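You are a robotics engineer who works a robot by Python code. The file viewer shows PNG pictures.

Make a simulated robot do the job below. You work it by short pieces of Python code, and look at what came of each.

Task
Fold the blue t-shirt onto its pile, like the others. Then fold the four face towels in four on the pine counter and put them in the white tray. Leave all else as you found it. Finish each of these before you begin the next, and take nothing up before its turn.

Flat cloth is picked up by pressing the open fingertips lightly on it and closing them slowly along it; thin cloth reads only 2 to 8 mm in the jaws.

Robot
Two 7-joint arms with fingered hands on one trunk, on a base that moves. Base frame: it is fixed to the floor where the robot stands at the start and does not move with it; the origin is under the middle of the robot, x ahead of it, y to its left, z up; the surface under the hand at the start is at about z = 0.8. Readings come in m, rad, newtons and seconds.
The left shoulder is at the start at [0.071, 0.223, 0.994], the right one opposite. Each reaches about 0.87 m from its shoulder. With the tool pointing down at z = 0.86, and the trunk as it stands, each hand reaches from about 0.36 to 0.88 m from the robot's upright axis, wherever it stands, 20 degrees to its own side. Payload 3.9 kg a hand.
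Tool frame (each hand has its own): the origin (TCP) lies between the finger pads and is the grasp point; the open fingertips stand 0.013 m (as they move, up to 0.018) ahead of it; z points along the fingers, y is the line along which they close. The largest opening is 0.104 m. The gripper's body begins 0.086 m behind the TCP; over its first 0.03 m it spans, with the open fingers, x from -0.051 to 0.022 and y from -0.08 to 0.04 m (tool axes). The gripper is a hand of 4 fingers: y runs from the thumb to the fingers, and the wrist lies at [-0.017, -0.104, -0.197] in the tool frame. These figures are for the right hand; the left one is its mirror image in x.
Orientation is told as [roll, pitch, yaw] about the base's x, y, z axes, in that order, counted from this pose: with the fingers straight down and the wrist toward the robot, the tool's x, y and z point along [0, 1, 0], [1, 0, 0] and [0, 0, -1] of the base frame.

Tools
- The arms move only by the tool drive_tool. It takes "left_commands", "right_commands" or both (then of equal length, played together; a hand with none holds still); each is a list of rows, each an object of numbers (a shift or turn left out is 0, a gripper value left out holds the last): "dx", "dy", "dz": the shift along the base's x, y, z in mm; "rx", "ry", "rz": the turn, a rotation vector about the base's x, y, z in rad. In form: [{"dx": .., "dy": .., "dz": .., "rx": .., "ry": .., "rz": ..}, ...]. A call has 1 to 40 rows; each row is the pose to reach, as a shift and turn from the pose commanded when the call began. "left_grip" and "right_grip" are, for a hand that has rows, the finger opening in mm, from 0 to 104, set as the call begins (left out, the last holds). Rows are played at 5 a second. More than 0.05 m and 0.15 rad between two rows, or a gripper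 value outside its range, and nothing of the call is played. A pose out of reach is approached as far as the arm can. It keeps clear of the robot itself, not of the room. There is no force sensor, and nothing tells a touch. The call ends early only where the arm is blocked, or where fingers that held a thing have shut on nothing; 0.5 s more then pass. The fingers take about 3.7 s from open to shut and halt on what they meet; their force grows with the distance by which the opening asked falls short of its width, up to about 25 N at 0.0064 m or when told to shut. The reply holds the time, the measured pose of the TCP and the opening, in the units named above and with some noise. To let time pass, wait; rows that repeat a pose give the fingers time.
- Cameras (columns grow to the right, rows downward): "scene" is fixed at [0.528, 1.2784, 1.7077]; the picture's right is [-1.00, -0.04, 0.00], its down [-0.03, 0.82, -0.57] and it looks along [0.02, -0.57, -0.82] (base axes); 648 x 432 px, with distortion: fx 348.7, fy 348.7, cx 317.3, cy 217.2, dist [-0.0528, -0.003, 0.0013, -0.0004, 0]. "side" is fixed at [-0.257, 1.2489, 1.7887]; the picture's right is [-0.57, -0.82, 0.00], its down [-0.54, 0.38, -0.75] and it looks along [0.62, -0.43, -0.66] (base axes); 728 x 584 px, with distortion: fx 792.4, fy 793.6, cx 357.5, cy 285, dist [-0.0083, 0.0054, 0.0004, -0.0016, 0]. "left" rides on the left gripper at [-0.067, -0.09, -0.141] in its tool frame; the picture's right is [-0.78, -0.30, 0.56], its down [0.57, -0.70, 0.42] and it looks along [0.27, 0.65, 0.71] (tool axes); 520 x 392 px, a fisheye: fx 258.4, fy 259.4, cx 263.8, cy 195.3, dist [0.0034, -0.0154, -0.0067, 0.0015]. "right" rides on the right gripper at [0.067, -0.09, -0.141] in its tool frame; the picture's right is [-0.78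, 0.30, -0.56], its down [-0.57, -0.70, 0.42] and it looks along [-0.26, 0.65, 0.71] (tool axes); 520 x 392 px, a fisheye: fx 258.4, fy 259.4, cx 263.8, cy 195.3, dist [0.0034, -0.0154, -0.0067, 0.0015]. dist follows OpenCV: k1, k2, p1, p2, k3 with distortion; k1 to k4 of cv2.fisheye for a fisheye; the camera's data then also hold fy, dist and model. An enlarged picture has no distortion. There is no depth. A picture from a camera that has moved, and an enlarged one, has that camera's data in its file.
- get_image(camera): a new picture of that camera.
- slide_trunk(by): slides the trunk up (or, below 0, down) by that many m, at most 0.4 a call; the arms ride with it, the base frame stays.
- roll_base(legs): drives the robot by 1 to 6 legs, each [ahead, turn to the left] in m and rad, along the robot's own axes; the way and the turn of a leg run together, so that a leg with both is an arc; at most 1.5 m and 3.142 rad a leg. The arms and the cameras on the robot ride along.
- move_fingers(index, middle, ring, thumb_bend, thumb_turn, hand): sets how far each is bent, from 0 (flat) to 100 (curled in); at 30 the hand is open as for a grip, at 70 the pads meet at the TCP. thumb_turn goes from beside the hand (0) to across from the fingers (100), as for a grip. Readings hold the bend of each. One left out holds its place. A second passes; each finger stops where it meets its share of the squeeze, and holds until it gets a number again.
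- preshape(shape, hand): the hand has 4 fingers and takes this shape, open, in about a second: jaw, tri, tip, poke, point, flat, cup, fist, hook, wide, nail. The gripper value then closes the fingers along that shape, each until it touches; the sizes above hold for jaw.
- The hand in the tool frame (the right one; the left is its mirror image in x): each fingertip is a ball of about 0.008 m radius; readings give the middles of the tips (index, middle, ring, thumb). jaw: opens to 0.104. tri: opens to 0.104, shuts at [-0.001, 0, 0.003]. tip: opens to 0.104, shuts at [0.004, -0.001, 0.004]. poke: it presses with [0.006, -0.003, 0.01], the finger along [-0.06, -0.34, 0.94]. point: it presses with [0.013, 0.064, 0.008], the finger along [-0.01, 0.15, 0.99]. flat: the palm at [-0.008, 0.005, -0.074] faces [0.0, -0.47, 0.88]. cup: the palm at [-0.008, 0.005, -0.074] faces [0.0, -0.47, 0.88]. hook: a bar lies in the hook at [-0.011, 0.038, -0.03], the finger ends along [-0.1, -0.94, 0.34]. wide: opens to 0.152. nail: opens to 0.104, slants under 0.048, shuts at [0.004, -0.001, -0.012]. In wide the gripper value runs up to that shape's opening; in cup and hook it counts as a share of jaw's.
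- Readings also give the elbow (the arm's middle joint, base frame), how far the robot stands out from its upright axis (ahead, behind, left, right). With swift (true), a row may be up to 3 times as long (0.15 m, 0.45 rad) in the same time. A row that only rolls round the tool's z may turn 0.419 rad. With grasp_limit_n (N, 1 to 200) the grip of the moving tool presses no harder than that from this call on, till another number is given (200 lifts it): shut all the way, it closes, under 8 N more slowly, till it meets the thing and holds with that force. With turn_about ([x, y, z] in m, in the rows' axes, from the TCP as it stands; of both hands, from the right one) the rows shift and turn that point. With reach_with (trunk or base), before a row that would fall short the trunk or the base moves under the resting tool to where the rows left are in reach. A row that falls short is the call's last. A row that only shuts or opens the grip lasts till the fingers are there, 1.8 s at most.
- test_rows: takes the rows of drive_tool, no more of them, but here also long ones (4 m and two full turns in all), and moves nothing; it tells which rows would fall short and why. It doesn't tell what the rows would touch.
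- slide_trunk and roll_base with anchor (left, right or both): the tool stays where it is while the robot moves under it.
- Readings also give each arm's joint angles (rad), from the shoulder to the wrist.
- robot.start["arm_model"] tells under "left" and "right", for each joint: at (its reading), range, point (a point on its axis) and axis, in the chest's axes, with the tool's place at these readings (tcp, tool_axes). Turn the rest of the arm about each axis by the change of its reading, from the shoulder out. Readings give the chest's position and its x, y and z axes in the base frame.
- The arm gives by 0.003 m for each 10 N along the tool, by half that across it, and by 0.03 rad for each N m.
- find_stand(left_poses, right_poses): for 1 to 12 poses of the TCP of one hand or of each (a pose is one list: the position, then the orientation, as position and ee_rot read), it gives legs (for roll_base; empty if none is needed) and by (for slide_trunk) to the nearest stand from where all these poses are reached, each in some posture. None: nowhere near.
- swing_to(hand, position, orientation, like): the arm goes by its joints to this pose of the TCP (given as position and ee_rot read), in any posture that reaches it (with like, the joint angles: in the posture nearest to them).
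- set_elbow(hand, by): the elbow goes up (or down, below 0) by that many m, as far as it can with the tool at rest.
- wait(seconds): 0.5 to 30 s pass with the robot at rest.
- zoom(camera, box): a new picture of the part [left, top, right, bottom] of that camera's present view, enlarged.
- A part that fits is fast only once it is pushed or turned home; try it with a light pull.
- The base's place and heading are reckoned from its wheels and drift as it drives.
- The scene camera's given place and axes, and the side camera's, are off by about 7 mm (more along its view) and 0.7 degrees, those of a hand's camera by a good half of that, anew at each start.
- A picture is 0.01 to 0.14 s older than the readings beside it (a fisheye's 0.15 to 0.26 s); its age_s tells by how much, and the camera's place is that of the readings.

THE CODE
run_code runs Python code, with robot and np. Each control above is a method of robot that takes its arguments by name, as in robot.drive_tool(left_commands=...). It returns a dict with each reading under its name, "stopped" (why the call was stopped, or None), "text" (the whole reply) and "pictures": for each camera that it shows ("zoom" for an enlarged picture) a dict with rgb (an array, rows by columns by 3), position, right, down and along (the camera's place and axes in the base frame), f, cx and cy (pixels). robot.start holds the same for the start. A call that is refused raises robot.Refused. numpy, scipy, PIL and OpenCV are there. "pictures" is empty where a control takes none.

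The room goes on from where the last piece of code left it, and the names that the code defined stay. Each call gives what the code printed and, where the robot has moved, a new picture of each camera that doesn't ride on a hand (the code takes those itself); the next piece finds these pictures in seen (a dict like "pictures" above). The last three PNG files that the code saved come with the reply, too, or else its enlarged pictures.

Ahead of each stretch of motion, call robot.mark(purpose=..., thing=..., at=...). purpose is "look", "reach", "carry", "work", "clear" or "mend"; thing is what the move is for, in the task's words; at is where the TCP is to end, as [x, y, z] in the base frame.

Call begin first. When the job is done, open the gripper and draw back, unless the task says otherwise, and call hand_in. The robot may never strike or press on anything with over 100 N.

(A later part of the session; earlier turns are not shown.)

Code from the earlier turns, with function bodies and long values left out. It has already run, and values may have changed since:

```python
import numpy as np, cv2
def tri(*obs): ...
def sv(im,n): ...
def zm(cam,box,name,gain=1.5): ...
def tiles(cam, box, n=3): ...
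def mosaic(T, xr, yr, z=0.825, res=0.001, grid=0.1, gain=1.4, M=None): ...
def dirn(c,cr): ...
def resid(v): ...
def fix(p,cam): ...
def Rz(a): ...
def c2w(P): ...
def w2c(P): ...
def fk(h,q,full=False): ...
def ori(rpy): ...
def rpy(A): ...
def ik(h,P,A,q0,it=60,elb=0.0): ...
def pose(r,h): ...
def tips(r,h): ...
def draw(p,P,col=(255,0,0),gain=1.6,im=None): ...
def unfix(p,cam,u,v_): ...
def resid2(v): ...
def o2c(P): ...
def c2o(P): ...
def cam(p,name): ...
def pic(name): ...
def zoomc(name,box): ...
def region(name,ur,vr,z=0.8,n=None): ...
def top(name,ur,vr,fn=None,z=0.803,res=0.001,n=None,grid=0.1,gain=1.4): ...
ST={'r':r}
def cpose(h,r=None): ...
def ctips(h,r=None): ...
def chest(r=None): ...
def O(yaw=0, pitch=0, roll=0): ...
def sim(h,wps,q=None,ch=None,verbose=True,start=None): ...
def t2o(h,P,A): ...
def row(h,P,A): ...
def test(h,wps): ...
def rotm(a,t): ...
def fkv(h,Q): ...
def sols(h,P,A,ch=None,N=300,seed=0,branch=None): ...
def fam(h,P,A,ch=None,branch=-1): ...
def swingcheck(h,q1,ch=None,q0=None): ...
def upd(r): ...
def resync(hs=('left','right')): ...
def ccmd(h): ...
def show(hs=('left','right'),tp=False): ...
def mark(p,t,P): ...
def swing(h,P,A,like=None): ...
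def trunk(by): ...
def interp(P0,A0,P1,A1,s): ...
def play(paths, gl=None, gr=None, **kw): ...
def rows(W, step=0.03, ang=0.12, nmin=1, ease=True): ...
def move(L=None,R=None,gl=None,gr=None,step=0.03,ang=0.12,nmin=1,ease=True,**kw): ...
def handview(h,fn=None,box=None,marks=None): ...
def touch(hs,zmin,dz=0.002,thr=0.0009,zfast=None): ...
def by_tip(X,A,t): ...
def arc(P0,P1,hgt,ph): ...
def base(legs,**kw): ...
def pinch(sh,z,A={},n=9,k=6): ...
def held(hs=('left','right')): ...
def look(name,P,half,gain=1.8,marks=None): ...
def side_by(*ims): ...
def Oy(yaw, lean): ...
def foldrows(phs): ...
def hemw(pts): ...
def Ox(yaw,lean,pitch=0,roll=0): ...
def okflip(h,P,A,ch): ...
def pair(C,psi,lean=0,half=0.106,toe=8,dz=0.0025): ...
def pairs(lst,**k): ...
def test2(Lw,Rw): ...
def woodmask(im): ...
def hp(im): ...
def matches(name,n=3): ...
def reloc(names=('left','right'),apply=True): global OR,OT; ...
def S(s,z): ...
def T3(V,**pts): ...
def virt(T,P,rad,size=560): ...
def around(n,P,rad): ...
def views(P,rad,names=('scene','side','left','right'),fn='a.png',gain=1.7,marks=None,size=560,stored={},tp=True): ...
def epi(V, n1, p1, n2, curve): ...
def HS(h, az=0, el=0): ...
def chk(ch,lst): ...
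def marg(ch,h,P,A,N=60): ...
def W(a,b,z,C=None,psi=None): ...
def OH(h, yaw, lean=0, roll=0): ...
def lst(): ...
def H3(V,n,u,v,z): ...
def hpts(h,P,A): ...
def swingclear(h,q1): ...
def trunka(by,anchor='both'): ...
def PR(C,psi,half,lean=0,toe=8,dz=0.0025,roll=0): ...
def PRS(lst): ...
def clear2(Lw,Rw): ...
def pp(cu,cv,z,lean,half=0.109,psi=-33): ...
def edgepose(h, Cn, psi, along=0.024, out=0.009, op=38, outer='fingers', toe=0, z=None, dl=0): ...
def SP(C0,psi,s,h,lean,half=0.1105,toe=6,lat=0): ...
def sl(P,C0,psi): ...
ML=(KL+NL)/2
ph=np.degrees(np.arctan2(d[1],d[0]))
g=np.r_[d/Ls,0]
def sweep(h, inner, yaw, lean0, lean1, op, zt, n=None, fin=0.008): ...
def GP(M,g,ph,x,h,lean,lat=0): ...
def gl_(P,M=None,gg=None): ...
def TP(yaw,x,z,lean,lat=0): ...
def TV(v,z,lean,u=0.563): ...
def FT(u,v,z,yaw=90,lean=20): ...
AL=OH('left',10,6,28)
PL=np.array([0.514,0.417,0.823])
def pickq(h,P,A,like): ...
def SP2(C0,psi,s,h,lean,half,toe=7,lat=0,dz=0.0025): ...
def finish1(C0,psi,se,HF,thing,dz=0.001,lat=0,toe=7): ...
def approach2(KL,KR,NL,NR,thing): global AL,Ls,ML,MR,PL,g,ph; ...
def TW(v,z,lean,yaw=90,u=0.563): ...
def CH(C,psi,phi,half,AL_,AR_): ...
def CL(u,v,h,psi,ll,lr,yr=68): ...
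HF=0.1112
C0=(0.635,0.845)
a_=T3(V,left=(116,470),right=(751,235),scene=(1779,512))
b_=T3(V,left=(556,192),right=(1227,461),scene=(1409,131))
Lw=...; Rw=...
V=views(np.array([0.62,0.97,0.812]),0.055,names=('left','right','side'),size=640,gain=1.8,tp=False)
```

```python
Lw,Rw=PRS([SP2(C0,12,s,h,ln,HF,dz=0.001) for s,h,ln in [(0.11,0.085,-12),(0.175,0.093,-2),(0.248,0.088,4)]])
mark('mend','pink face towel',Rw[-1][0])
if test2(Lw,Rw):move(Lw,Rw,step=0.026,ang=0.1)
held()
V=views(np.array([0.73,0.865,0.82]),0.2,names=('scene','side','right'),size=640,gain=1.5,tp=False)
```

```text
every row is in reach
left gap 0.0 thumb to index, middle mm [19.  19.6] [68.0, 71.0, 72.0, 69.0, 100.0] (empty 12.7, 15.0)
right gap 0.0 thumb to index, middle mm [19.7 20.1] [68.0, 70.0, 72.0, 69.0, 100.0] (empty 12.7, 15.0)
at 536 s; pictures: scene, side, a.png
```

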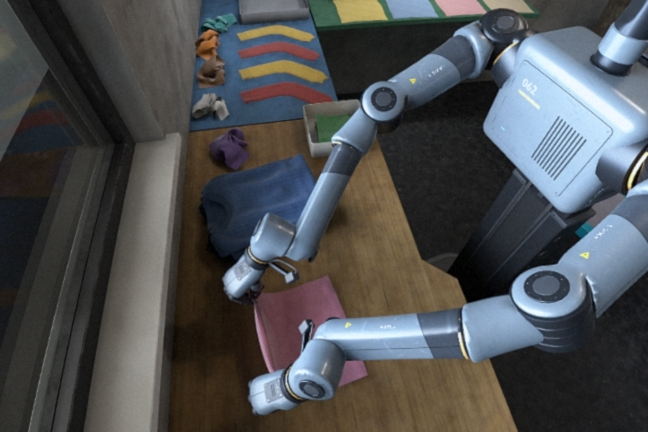

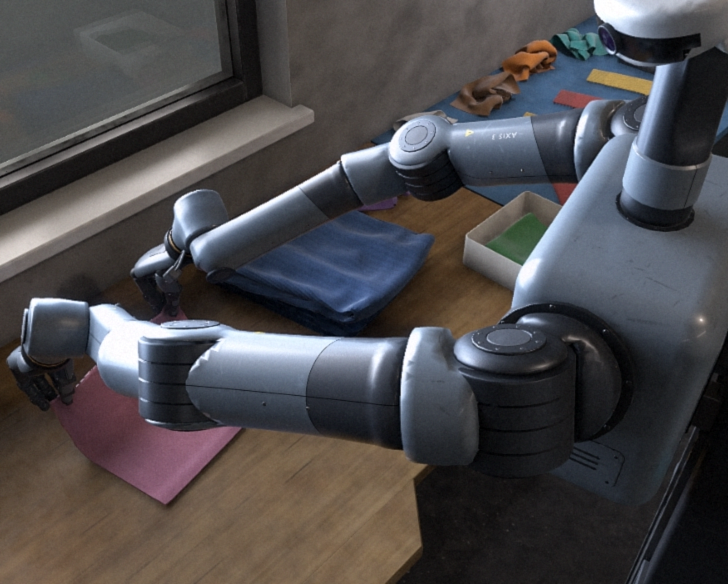

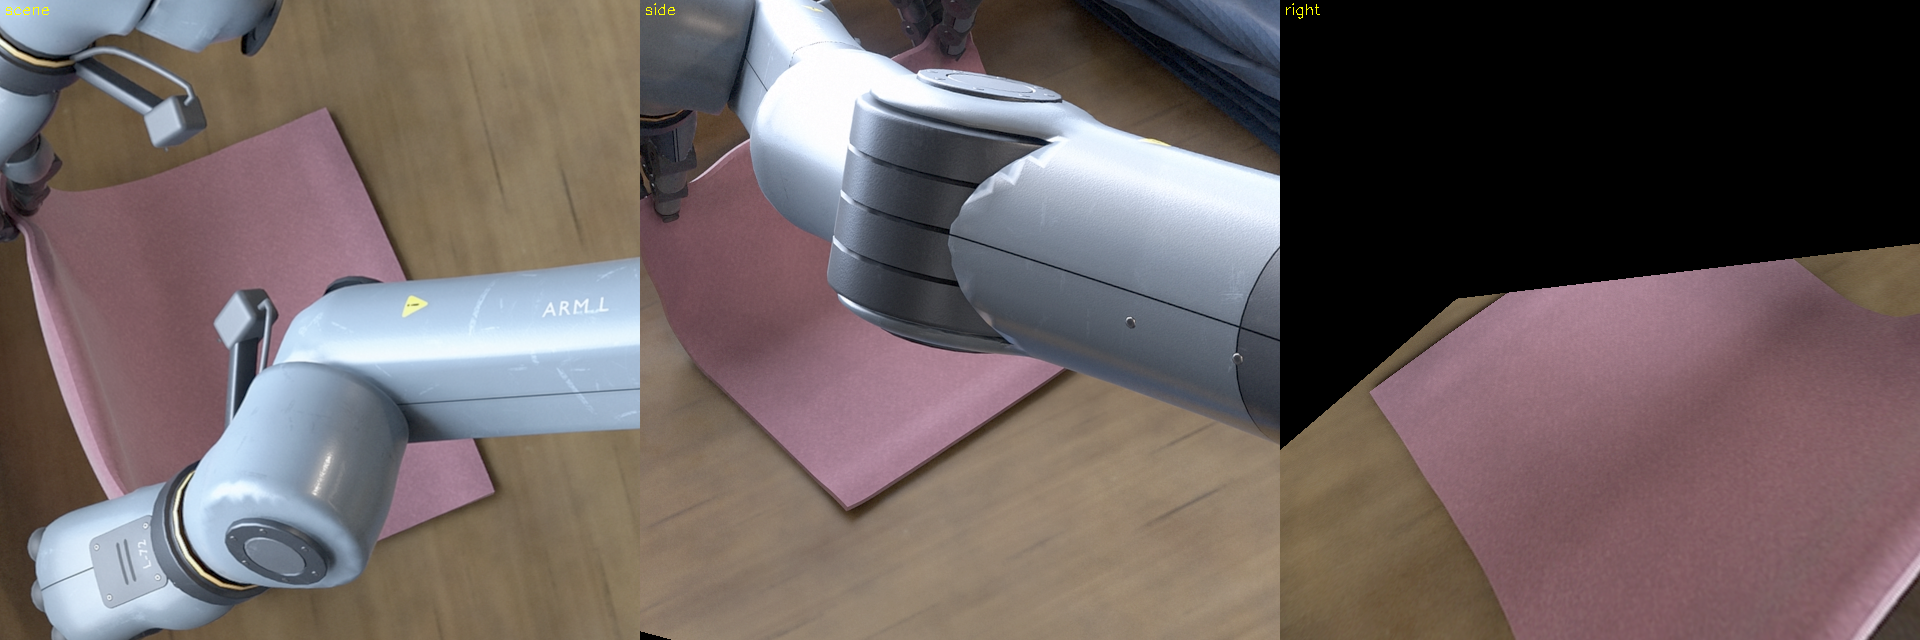

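```python
NR=H3(V,'scene',326,109,0.805);NL=H3(V,'scene',494,492,0.805);print(NL,NR,sl(NL,C0,12),sl(NR,C0,12),sl(H3(V,'side',848,508,0.805),C0,12))
sb=(sl(NL,C0,12)[0]+sl(NR,C0,12)[0])/2;lt1=(sl(NL,C0,12)[1]+sl(NR,C0,12)[1])/2;print(sb,lt1)
Lw,Rw=PRS([SP2(C0,12,sb+s,h,ln,HF,dz=0.001) for s,h,ln in [(0.17,0.100,0),(0.13,0.101,-6),(0.09,0.082,-15),(0.064,0.058,-20)]])
mark('work','pink face towel',Rw[-1][0])
if test2(Lw,Rw):move(Lw,Rw,step=0.022,ang=0.1)
held()
V=views(np.array([0.73,0.865,0.82]),0.18,size=600,gain=1.5,tp=False)
```

```text
[0.6463 0.9899 0.805 ] [0.6962 0.7177 0.805 ] [0.0411 0.1394 0.004 ] [ 0.0334 -0.1372  0.004 ] [0.0421 0.1374 0.004 ]
0.03725 0.0011000000000000038
every row is in reach
left gap 0.0 thumb to index, middle mm [16.7 19.5] [68.0, 70.0, 72.0, 70.0, 100.0] (empty 12.7, 15.0)
right gap 0.0 thumb to index, middle mm [18.7 19.7] [68.0, 70.0, 72.0, 69.0, 100.0] (empty 12.7, 15.0)
at 539 s; pictures: scene, side, a.png
```

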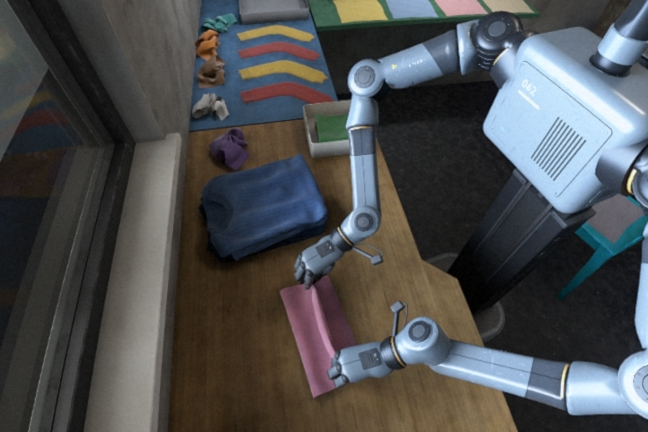

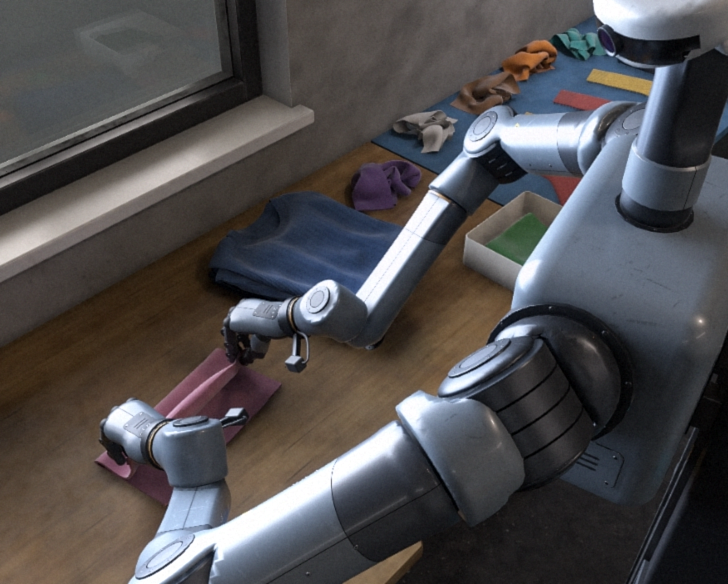

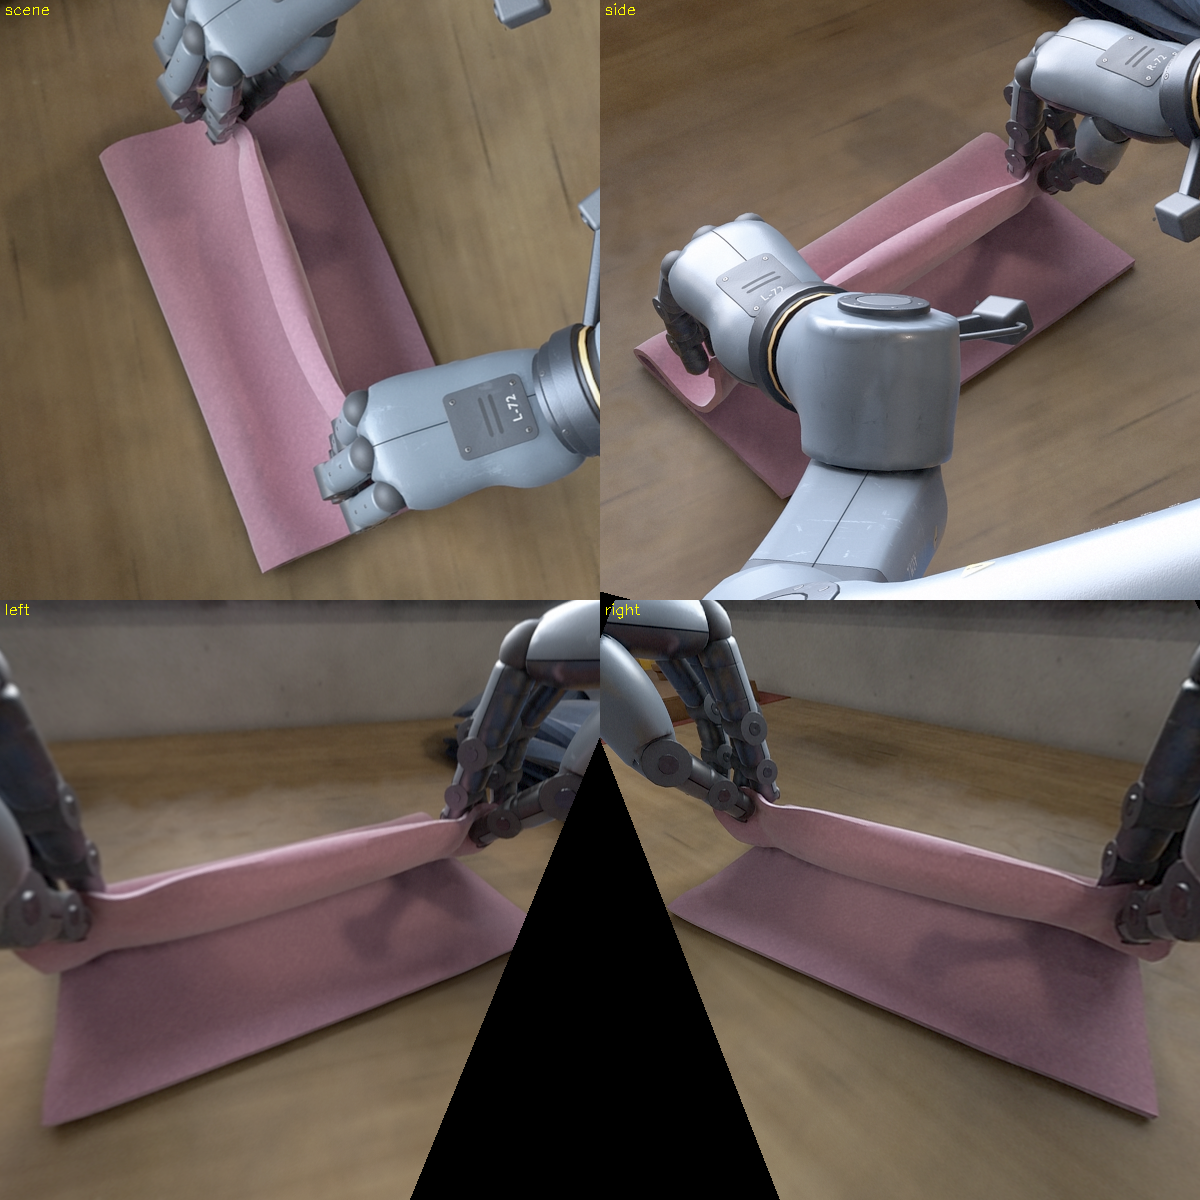

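```python
for p in [(100,157),(262,572),(308,81)]:print(sl(H3(V,'scene',*p,0.808),C0,12))
print(sl(T3(V,scene=(262,572),side=(636,352)),C0,12),sl(H3(V,'side',785,497,0.805),C0,12),sl(H3(V,'side',1134,262,0.805),C0,12))
print(sl(cpose('left')[0],C0,12),sl(cpose('right')[0],C0,12))
```

```text
[ 0.1733 -0.1391  0.007 ]
[0.181  0.1383 0.007 ]
[ 0.0331 -0.135   0.007 ]
[0.7831 1.0168 0.8062] res mm [0.9 0.9]
[0.1806 0.1373 0.0052] [0.0408 0.1372 0.004 ] [ 0.0332 -0.1373  0.004 ]
[0.1033 0.1088 0.0563] [ 0.1009 -0.1113  0.0591]
at 539 s; pictures: none, as the robot has not moved
```

```python
finish1(C0,10.6,sb+0.037,HF,'pink face towel',lat=0.001)
show()
V=views(np.array([0.74,0.868,0.81]),0.17,size=640,gain=1.5,tp=False)
```

```text
left t 542.2 [0.6161 0.9535 0.861 ] err mm [ 1.5 -1.8 -1. ] rot [-0.007  0.005  0.002] gap 0.0315 [58.0, 59.0, 58.0, 58.0, 100.0] q [0.606, 1.192, -1.52, 1.895, -0.504, -0.737, 1.984]
right t 542.2 [0.6552 0.7356 0.8641] err mm [-0.4 -1.1  0.1] rot [-0.001  0.003  0.002] gap 0.031 [58.0, 58.0, 58.0, 58.0, 100.0] q [0.878, 0.785, -1.768, 1.878, -0.262, -1.189, 1.995]
at 542 s; pictures: scene, side, a.png
```

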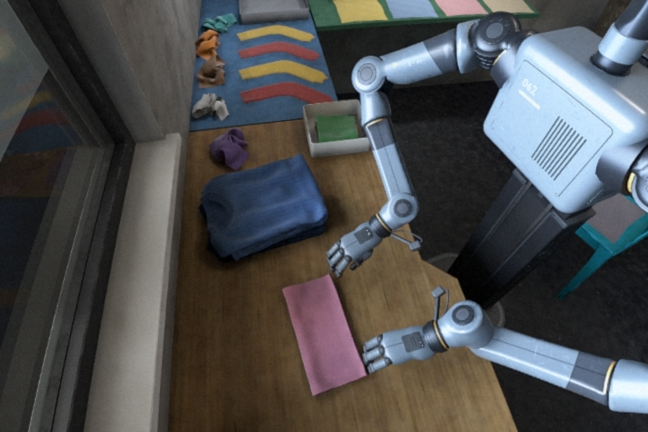

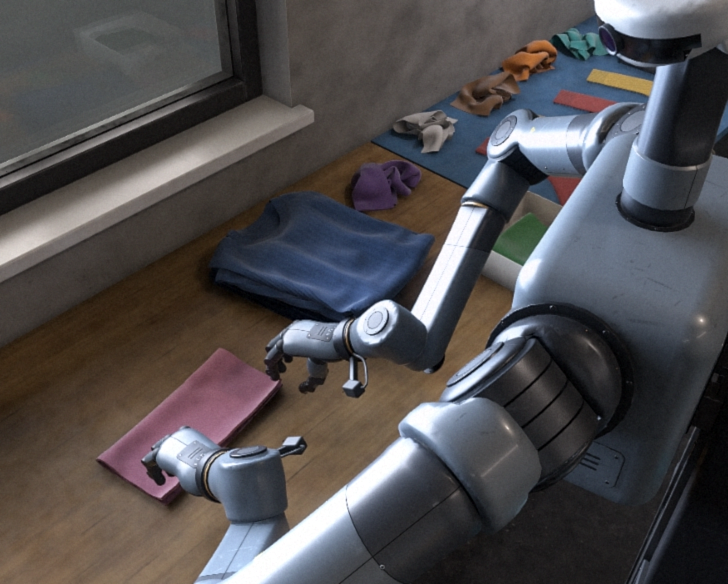

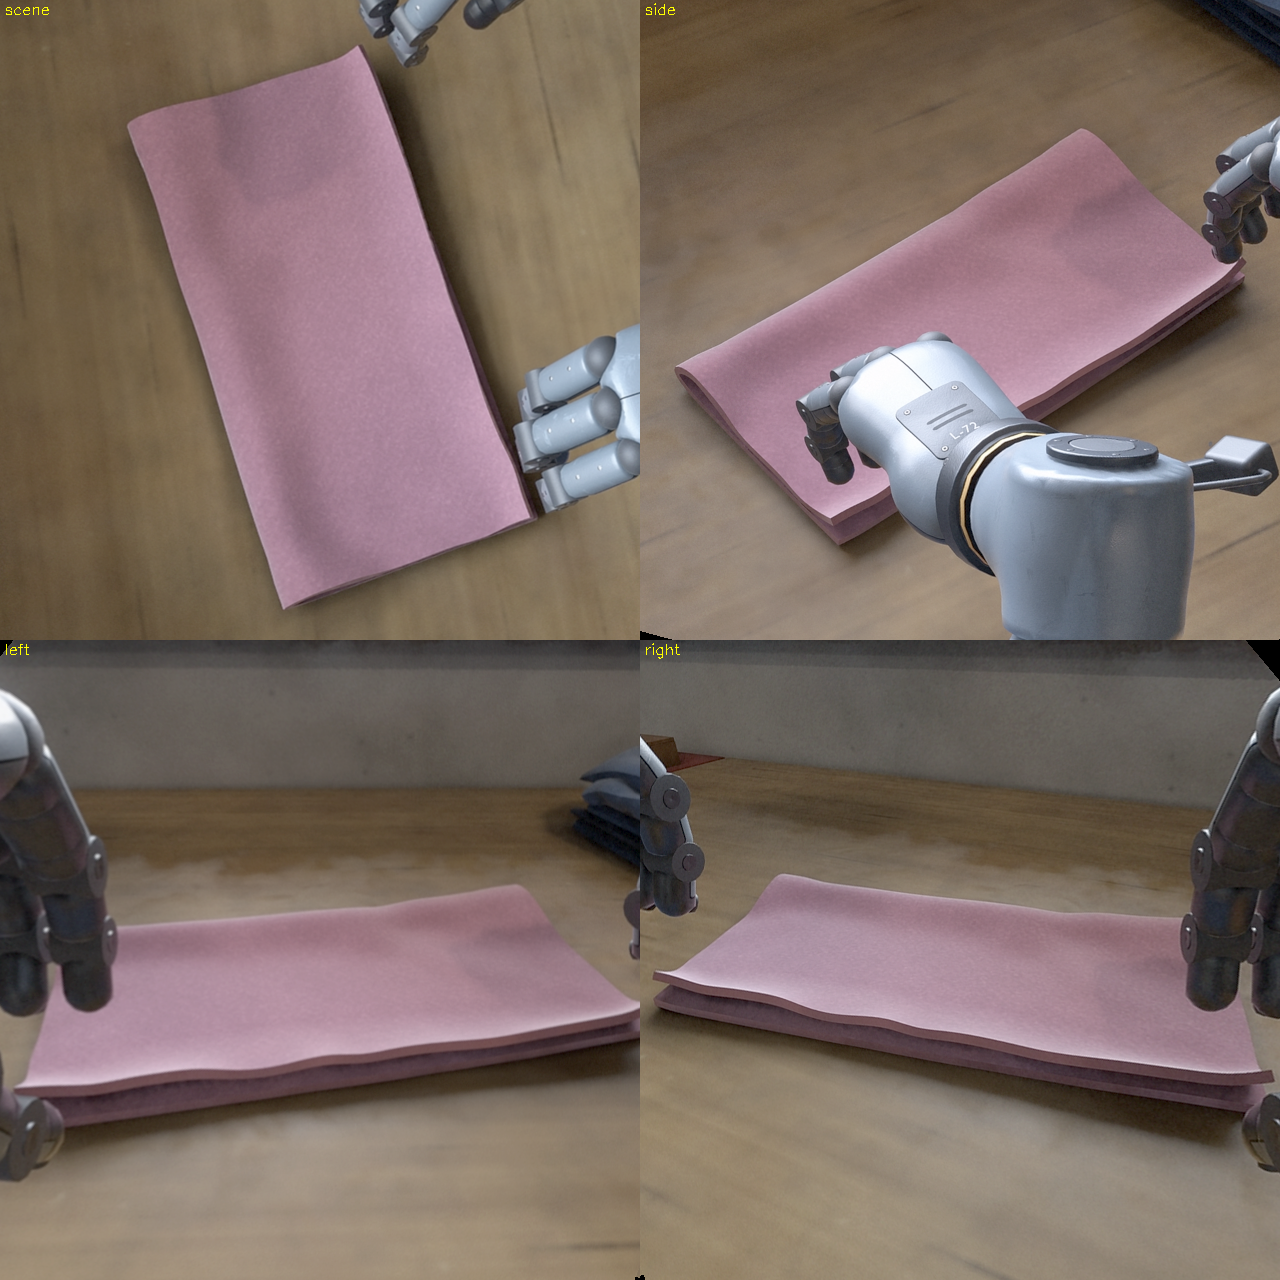

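```python
KL=T3(V,scene=(283,608),side=(676,372));KR=T3(V,scene=(128,126),side=(1083,129));NL=T3(V,scene=(536,517),side=(842,543));NR=T3(V,scene=(359,46),side=(1244,260))
NRb=H3(V,'side',1244,278,0.805);print(NRb)
NR=(NR+NRb)/2
approach2(KL,KR,NL,NR,'pink face towel')
V=views(ML,0.085,names=('left','right','scene'),size=640,marks=[ML,KL,NL])
```

```text
[0.7833 1.0144 0.8075] res mm [0.3 0.3]
[0.8254 0.7419 0.8157] res mm [1.6 1.6]
[0.6466 0.9884 0.8037] res mm [0.9 0.9]
[0.6937 0.7197 0.8217] res mm [0.3 0.3]
[0.6946 0.717  0.805 ]
[0.715  1.0014 0.8056] [0.7598 0.7301 0.8145] 0.27493180379374665 -80.62218517655486 [array([-0.0016,  0.0696,  0.0065]), array([0.274 , 0.0667, 0.0147]), array([ 0.0016, -0.0696,  0.0027]), array([ 0.2759, -0.0667,  0.0123])]
every row is in reach
left t 545.2 [0.7202 0.9788 0.8424] err mm [ 1.7 -0.9 -0.1] rot [0.001 0.002 0.001] gap 0.0479 [51.0, 52.0, 51.0, 52.0, 100.0] q [1.014, 0.517, -1.656, 0.316, -0.398, 1.239, 1.063]
    tips [[-0.0095, 0.032, 0.0045], [0.0114, 0.0318, 0.0033], [0.0316, 0.0324, 0.0018], [-0.0001, -0.0326, 0.0027]] z [0.8412 0.8424 0.8439 0.8364]
right t 545.2 [0.6452 0.5494 0.9803] err mm [ 0.2 -0.6  0.3] rot [ 0.002 -0.001  0.002] gap 0.0409 [54.0, 54.0, 54.0, 56.0, 100.0] q [1.55, 1.665, -2.217, 2.34, 0.644, -0.269, 0.792]
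    tips [[0.0096, 0.0289, 0.0045], [-0.0105, 0.0288, 0.0037], [-0.0322, 0.0294, 0.0], [-0.0004, -0.0306, 0.0036]] z [0.9759 0.9767 0.9804 0.9766]
at 545 s; pictures: scene, side, a.png
```

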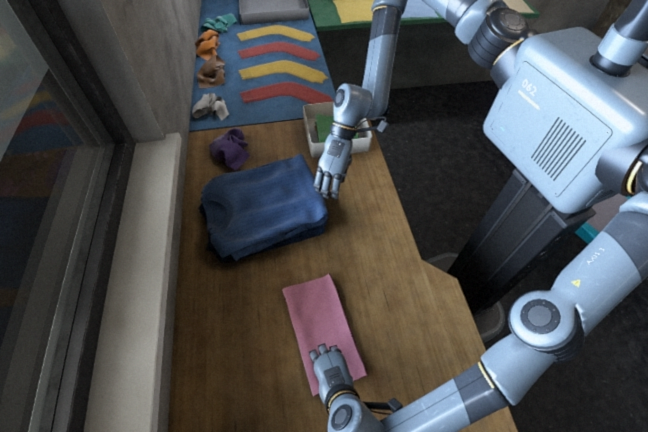

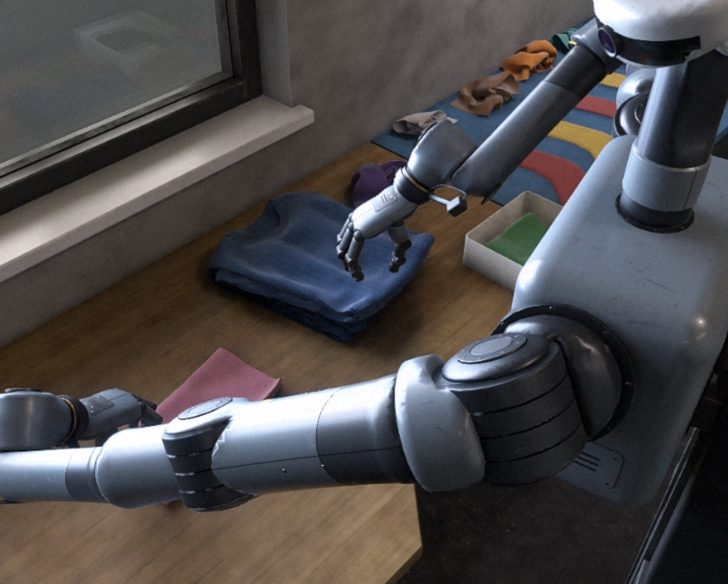

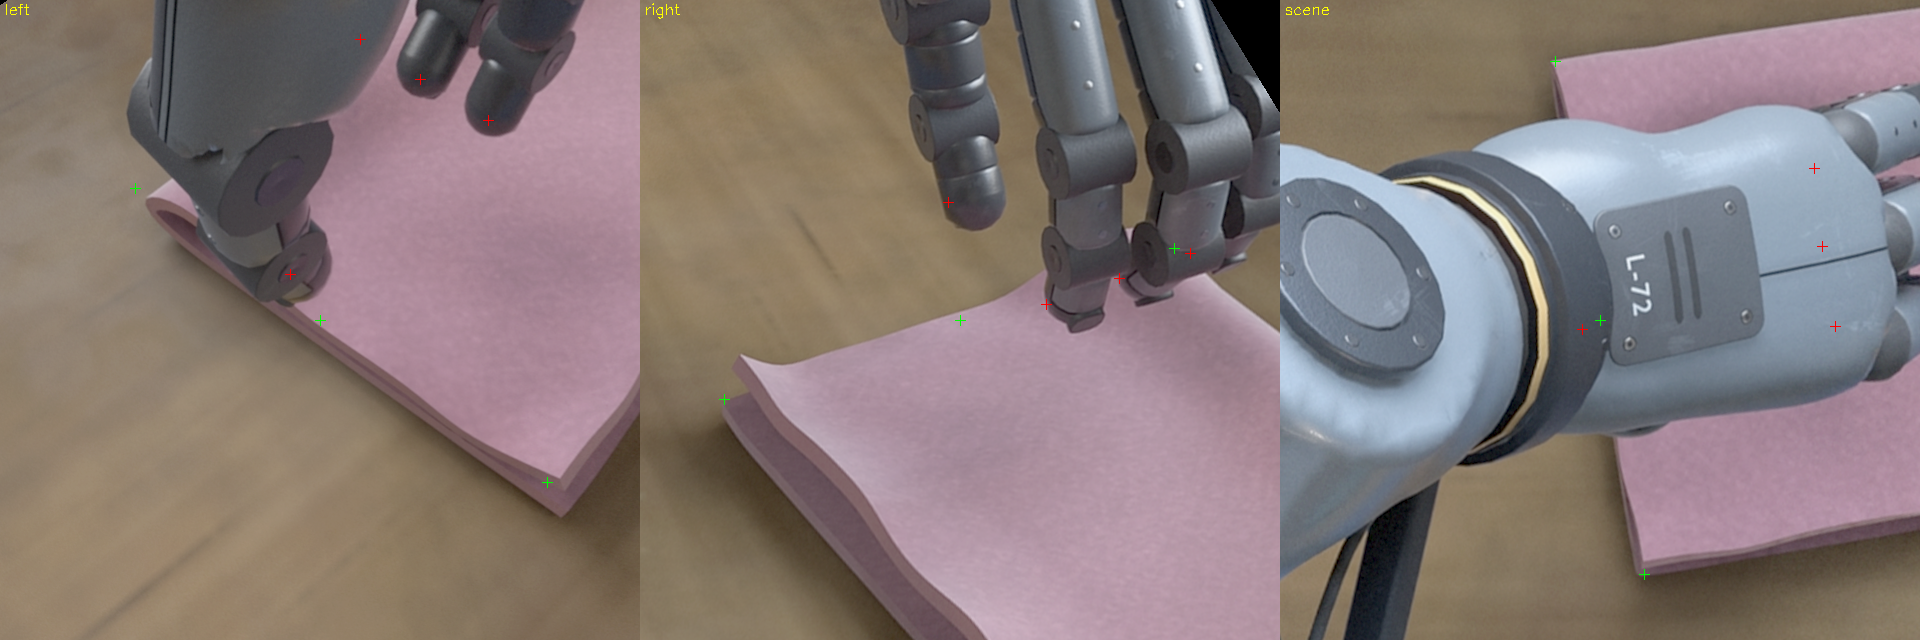

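```python
PL2=PL-g*0.003
t=test('left',[(PL2-[0,0,0.0025],AL),(PL2+g*0.025-[0,0,0.002],Oy(ph,-11))])
print(marg(chest(),'left',PL2,AL),marg(chest(),'left',PL2+g*0.025,Oy(ph,-11)),chest()[0])
```

```text
left left hand would fall short: row 1, 2 (row 1: the arm is stretched; short by 0.019 m and 0.0 rad; the last pose is in reach with the trunk moved by -0.15 m; with reach_with the robot looks for a place from which the rows are in reach)
left fingertips at the last pose, as now bent (base frame): [[0.555, 1.063, 0.812], [0.574, 1.071, 0.813], [0.594, 1.079, 0.814], [0.54, 1.126, 0.8]]
0.33267576577062263 -1 [0.1564 0.6613 1.2985]
at 545 s; pictures: scene, side
```

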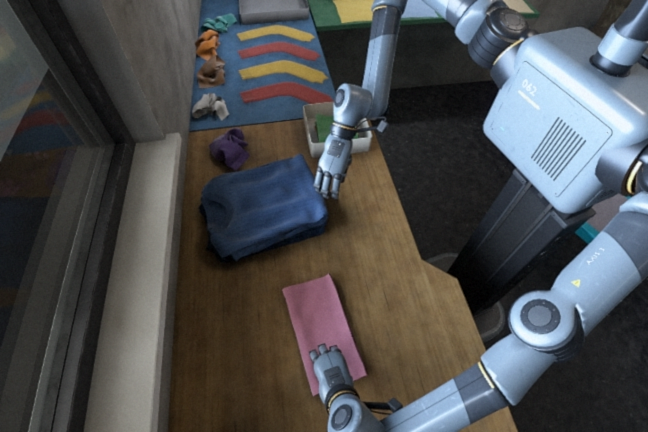

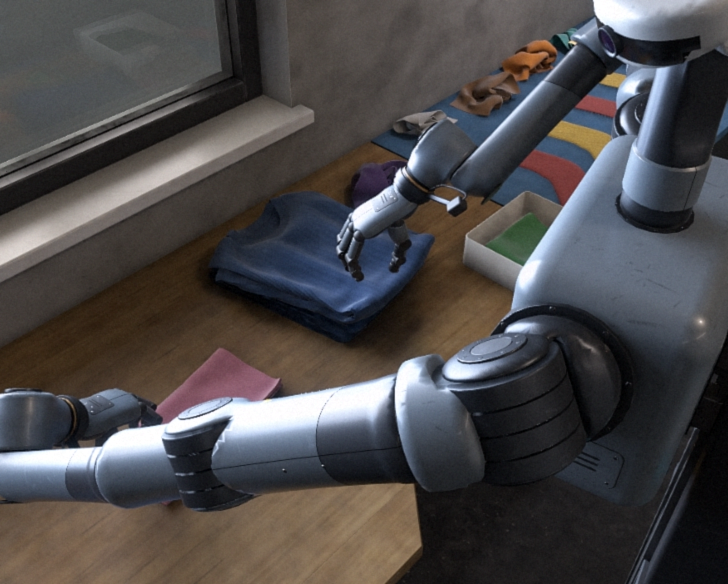

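```python
cp,cA=chest()
poses=[('left',PL2,AL),('left',PL2+g*0.025,Oy(ph,-11)),('left',*GP(ML,g,ph,0.14,0.095,10)),('left',*GP(ML,g,ph,0.23,0.031,24)),('left',*GP(ML,g,ph,0.297,0.07,10)),
('right',np.array([0.645,0.55,0.98]),Oy(55,0)),('right',np.array([0.74,0.84,0.82]),Oy(98,15)),('right',np.array([0.61,0.32,1.07]),Oy(90,20)),('right',*TW(0.17,1.08,20)),('right',*TW(0.095,1.0,18)),('right',*TW(0.2,0.90,8)),('right',np.array([0.93,0.25,0.815]),Oy(-10,4)),('right',np.array([0.88,0.2,0.815]),Oy(10,4))]
for dz in (0,-0.06,-0.10,-0.14):
    print(dz,[round(float(marg((cp+[0,0,dz],cA),h,P_,A_)),2) for h,P_,A_ in poses])
```

```text
0 [0.33, -1.0, 0.93, 0.51, 0.56, 0.13, 0.51, 0.29, 0.0, 0.0, -1.0, -1.0, -1.0]
-0.06 [0.76, 0.77, 0.83, 0.69, 0.7, 0.05, 0.7, 0.32, 0.0, 0.0, -1.0, 0.7, 0.75]
-0.1 [0.72, 0.74, 0.82, 0.76, 0.76, 0.01, 0.77, 0.33, 0.0, 0.0, 0.0, 0.88, 0.92]
-0.14 [0.66, 0.7, 0.82, 0.82, 0.81, 0.0, 0.84, 0.33, 0.0, 0.01, 0.0, 0.99, 1.03]
at 545 s; pictures: none, as the robot has not moved
```

```python
mark('reach','pink face towel',PL2)
trunka(-0.058);show();print(chest()[0])
t=test('left',[(PL2-[0,0,0.0025],AL),(PL2+g*0.025-[0,0,0.002],Oy(ph,-11))])
if 'every row' in t['text']:
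    move(L=[(PL2-[0,0,0.0025],AL)],step=0.012)
show(['left'],tp=True)
V=views(ML,0.06,names=('left','right'))
```

```text
left t 546.7 [0.7212 0.9785 0.842 ] err mm [0. 0. 0.] rot [0. 0. 0.] gap 0.0479 [51.0, 52.0, 51.0, 52.0, 100.0] q [1.091, 0.745, -1.611, 0.684, -0.487, 1.152, 1.208]
right t 546.7 [0.6451 0.5489 0.9803] err mm [0. 0. 0.] rot [0. 0. 0.] gap 0.0409 [54.0, 54.0, 54.0, 56.0, 100.0] q [1.775, 1.785, -2.231, 2.456, 1.093, -0.407, 0.445]
[0.1562 0.6613 1.2417]
left every row is in reach
left fingertips at the last pose, as now bent (base frame): [[0.552, 1.064, 0.812], [0.571, 1.071, 0.813], [0.591, 1.079, 0.815], [0.538, 1.127, 0.801]]
left t 547.7 [0.7171 0.9823 0.8115] err mm [-0.9 -0.3  1.5] rot [0.001 0.002 0.002] gap 0.0481 [51.0, 52.0, 51.0, 52.0, 100.0] q [1.044, 0.667, -1.616, 0.555, -0.461, 1.175, 1.138]
    tips [[-0.0095, 0.032, 0.0045], [0.0114, 0.0318, 0.0033], [0.0316, 0.0324, 0.0018], [-0.0001, -0.0326, 0.0027]] z [0.8103 0.8115 0.813  0.8055]
at 548 s; pictures: scene, side, a.png
```

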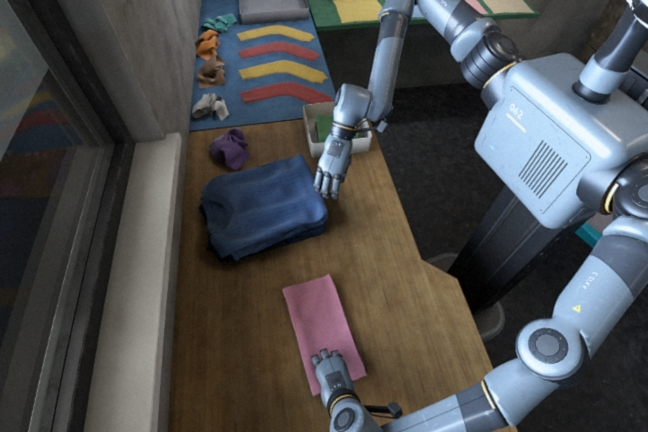

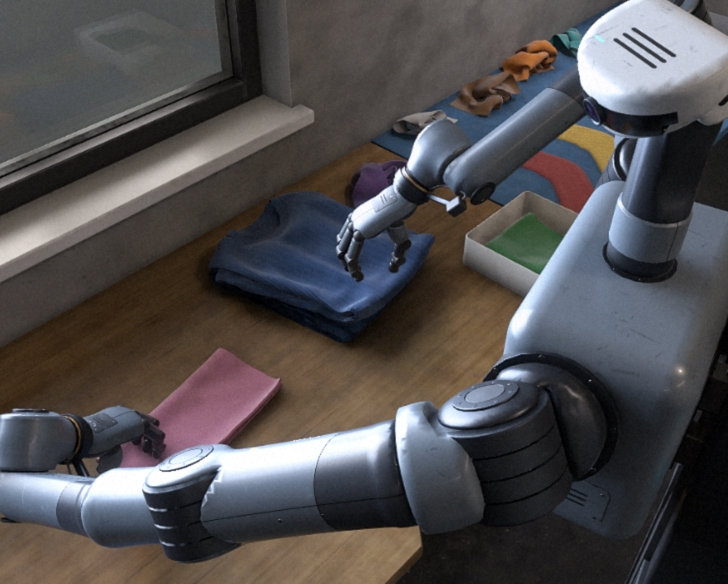

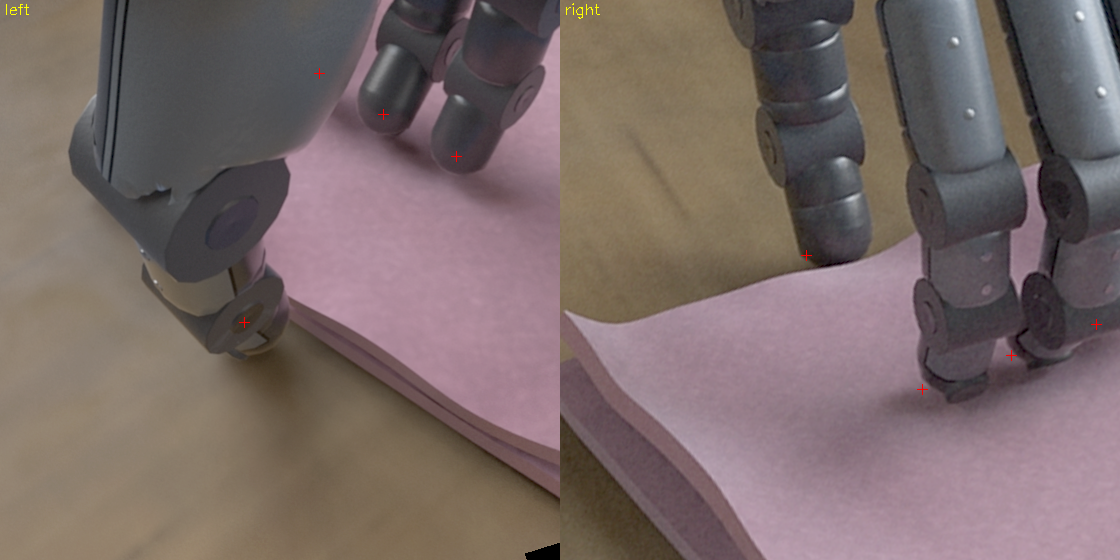

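```python
play({'left':sweep('left','fingers',ph,-6,-11,48,0.8085)},gl=0)
held(['left']);print(gl_(cpose('left')[0]))
V0=views(ML+g*0.04,0.10,names=('left','right'),fn='b.png',tp=False)
t_=np.array(ST['r']['left_fingertips'])
if np.linalg.norm(t_[1]-t_[3])>0.0205:
    Lw=[GP(ML,g,ph,*x) for x in [(0.055,0.045,-8,0.001),(0.095,0.085,0,0.002),(0.14,0.095,10,0.003),(0.185,0.074,20,0.004),(0.208,0.052,24,0.004)]]
    mark('work','pink face towel',Lw[-1][0])
    if 'every row' in test('left',Lw)['text']:move(L=Lw,step=0.022)
    held(['left'])
V=views(ML+g*0.21+[0,0,0.01],0.12,size=600,tp=False)
```

```text
left gap 0.0 thumb to index, middle mm [19.3 22.9] [69.0, 70.0, 72.0, 67.0, 100.0] (empty 12.7, 15.0)
[ 0.0435 -0.0015  0.0121]
left every row is in reach
left fingertips at the last pose, as now bent (base frame): [[0.607, 0.942, 0.846], [0.624, 0.948, 0.846], [0.64, 0.957, 0.851], [0.608, 0.959, 0.855]]
left gap 0.0 thumb to index, middle mm [17.4 19.9] [69.0, 71.0, 72.0, 68.0, 100.0] (empty 12.7, 15.0)
at 553 s; pictures: scene, side, b.png, a.png
```

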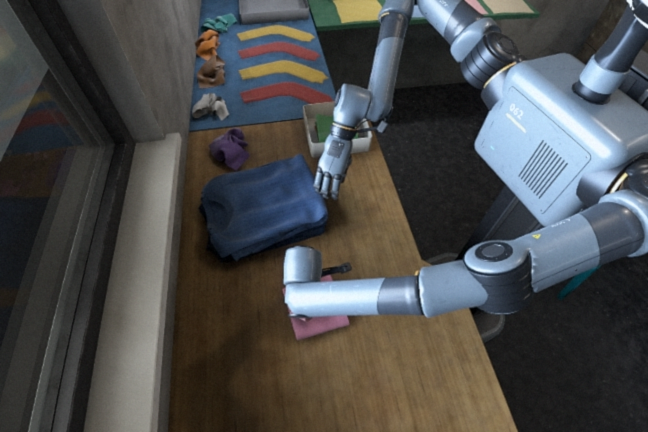

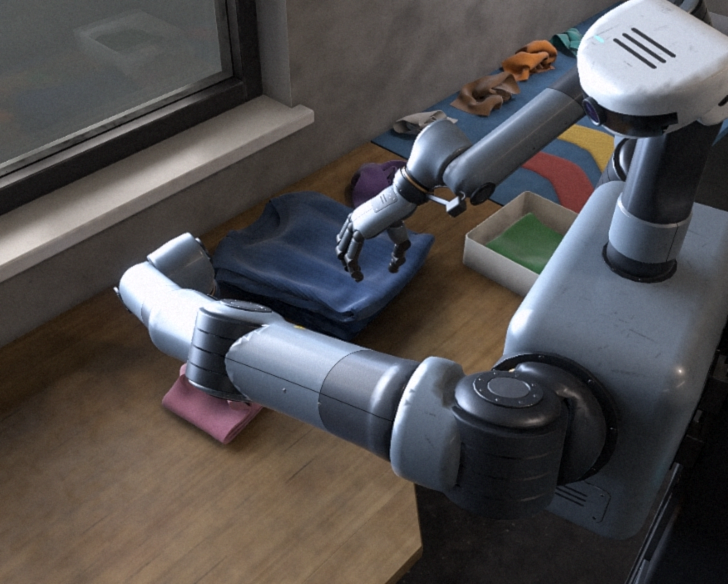

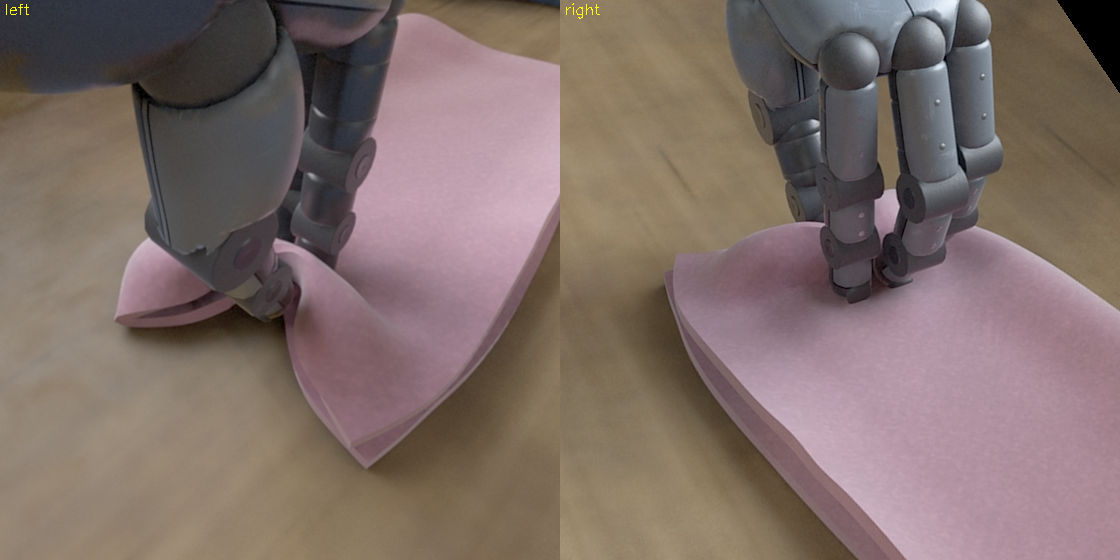

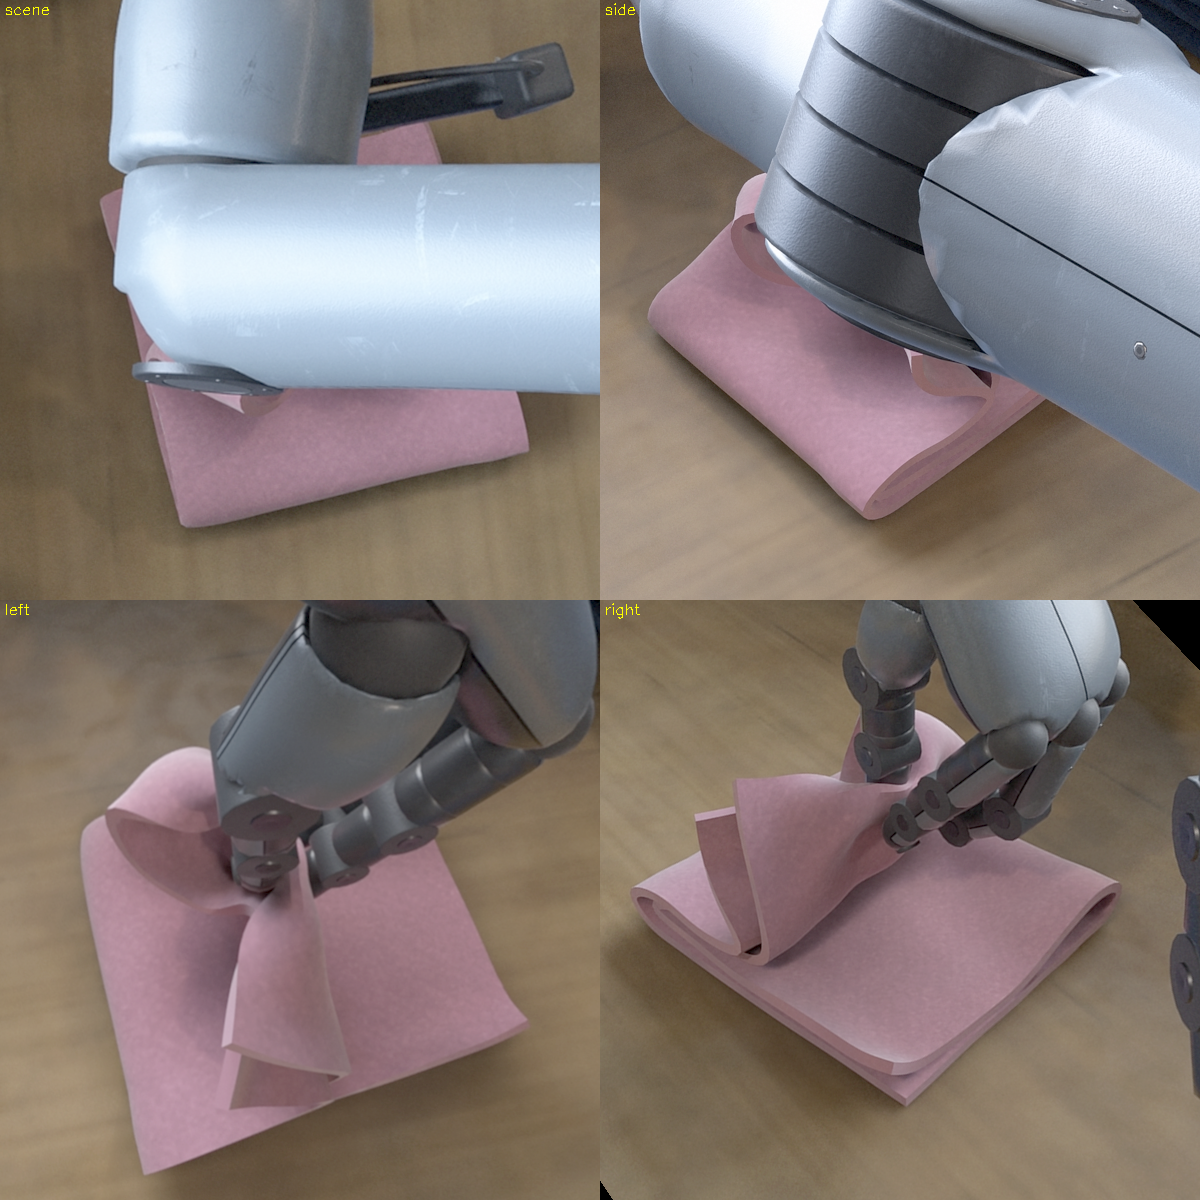

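```python
for nm,pts in [('spine near',dict(side=(866,512),scene=(528,450),right=(633,891))),('spine far',dict(side=(649,318),scene=(184,525))),('end near',dict(left=(527,1022),right=(904,1064))),('end far',dict(scene=(101,200),right=(1120,885)))]:
    X=T3(V,**pts);print(nm,gl_(X))
print(gl_(cpose('left')[0]))
X=T3(V,left=(224,1045),right=(735,780));print('top corner',gl_(X))
X=T3(V,left=(230,1108),right=(696,817));print('low corner',gl_(X))
X=T3(V,side=(731,240),left=(106,812));print('crease end',gl_(X))
```

```text
[0.6667 0.8645 0.8149] res mm [0.9 0.8 0.5]
spine near [ 0.1272 -0.0699  0.0139]
[0.8033 0.8794 0.8061] res mm [0.1 0.1]
spine far [0.1348 0.0673 0.0051]
[0.6899 0.721  0.8222] res mm [4.3 4.3]
end near [ 0.2725 -0.0704  0.0212]
[0.8243 0.7448 0.8185] res mm [1.1 1.1]
end far [0.271  0.066  0.0175]
[0.2081 0.0032 0.0515]
[0.6953 0.8237 0.8796] res mm [1.6 1.6]
top corner [ 0.1721 -0.0483  0.0786]
[0.6797 0.8259 0.8691] res mm [1.2 1.2]
low corner [ 0.1674 -0.0634  0.0681]
[0.7768 0.8543 0.8607] res mm [0.2 0.2]
crease end [0.1553 0.0371 0.0597]
at 553 s; pictures: none, as the robot has not moved
```

```python
lt=0.0015
Lw=[GP(ML,g,ph,*x) for x in [(0.224,0.04,25,lt),(0.234,0.031,24,lt)]]
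move(L=Lw,step=0.012)
rel=[(0.234,0.031,22),(0.233,0.031,19),(0.233,0.031,16),(0.235,0.031,14),(0.243,0.031,13),(0.257,0.031,13),(0.271,0.032,13),(0.285,0.035,12),(0.294,0.048,11),(0.294,0.072,10)]
Lw=[GP(ML,g,ph,*x,lt) for x in rel]
mark('clear','pink face towel',Lw[-1][0])
play({'left':Lw[:4]},gl=34)
print(ST['r']['left_finger_gap'])
play({'left':Lw[4:]})
show(['left'])
V=views(ML+g*0.21+[0,0,0.01],0.12,size=600,tp=False)
```

```text
0.035
left t 558.5 [0.7629 0.7122 0.8722] err mm [-1.5  0.6 -0.8] rot [ 0.002 -0.002  0.001] gap 0.0348 [57.0, 57.0, 57.0, 57.0, 100.0] q [1.401, 0.239, -1.777, 0.623, -0.761, 0.939, 1.862]
at 559 s; pictures: scene, side, a.png
```

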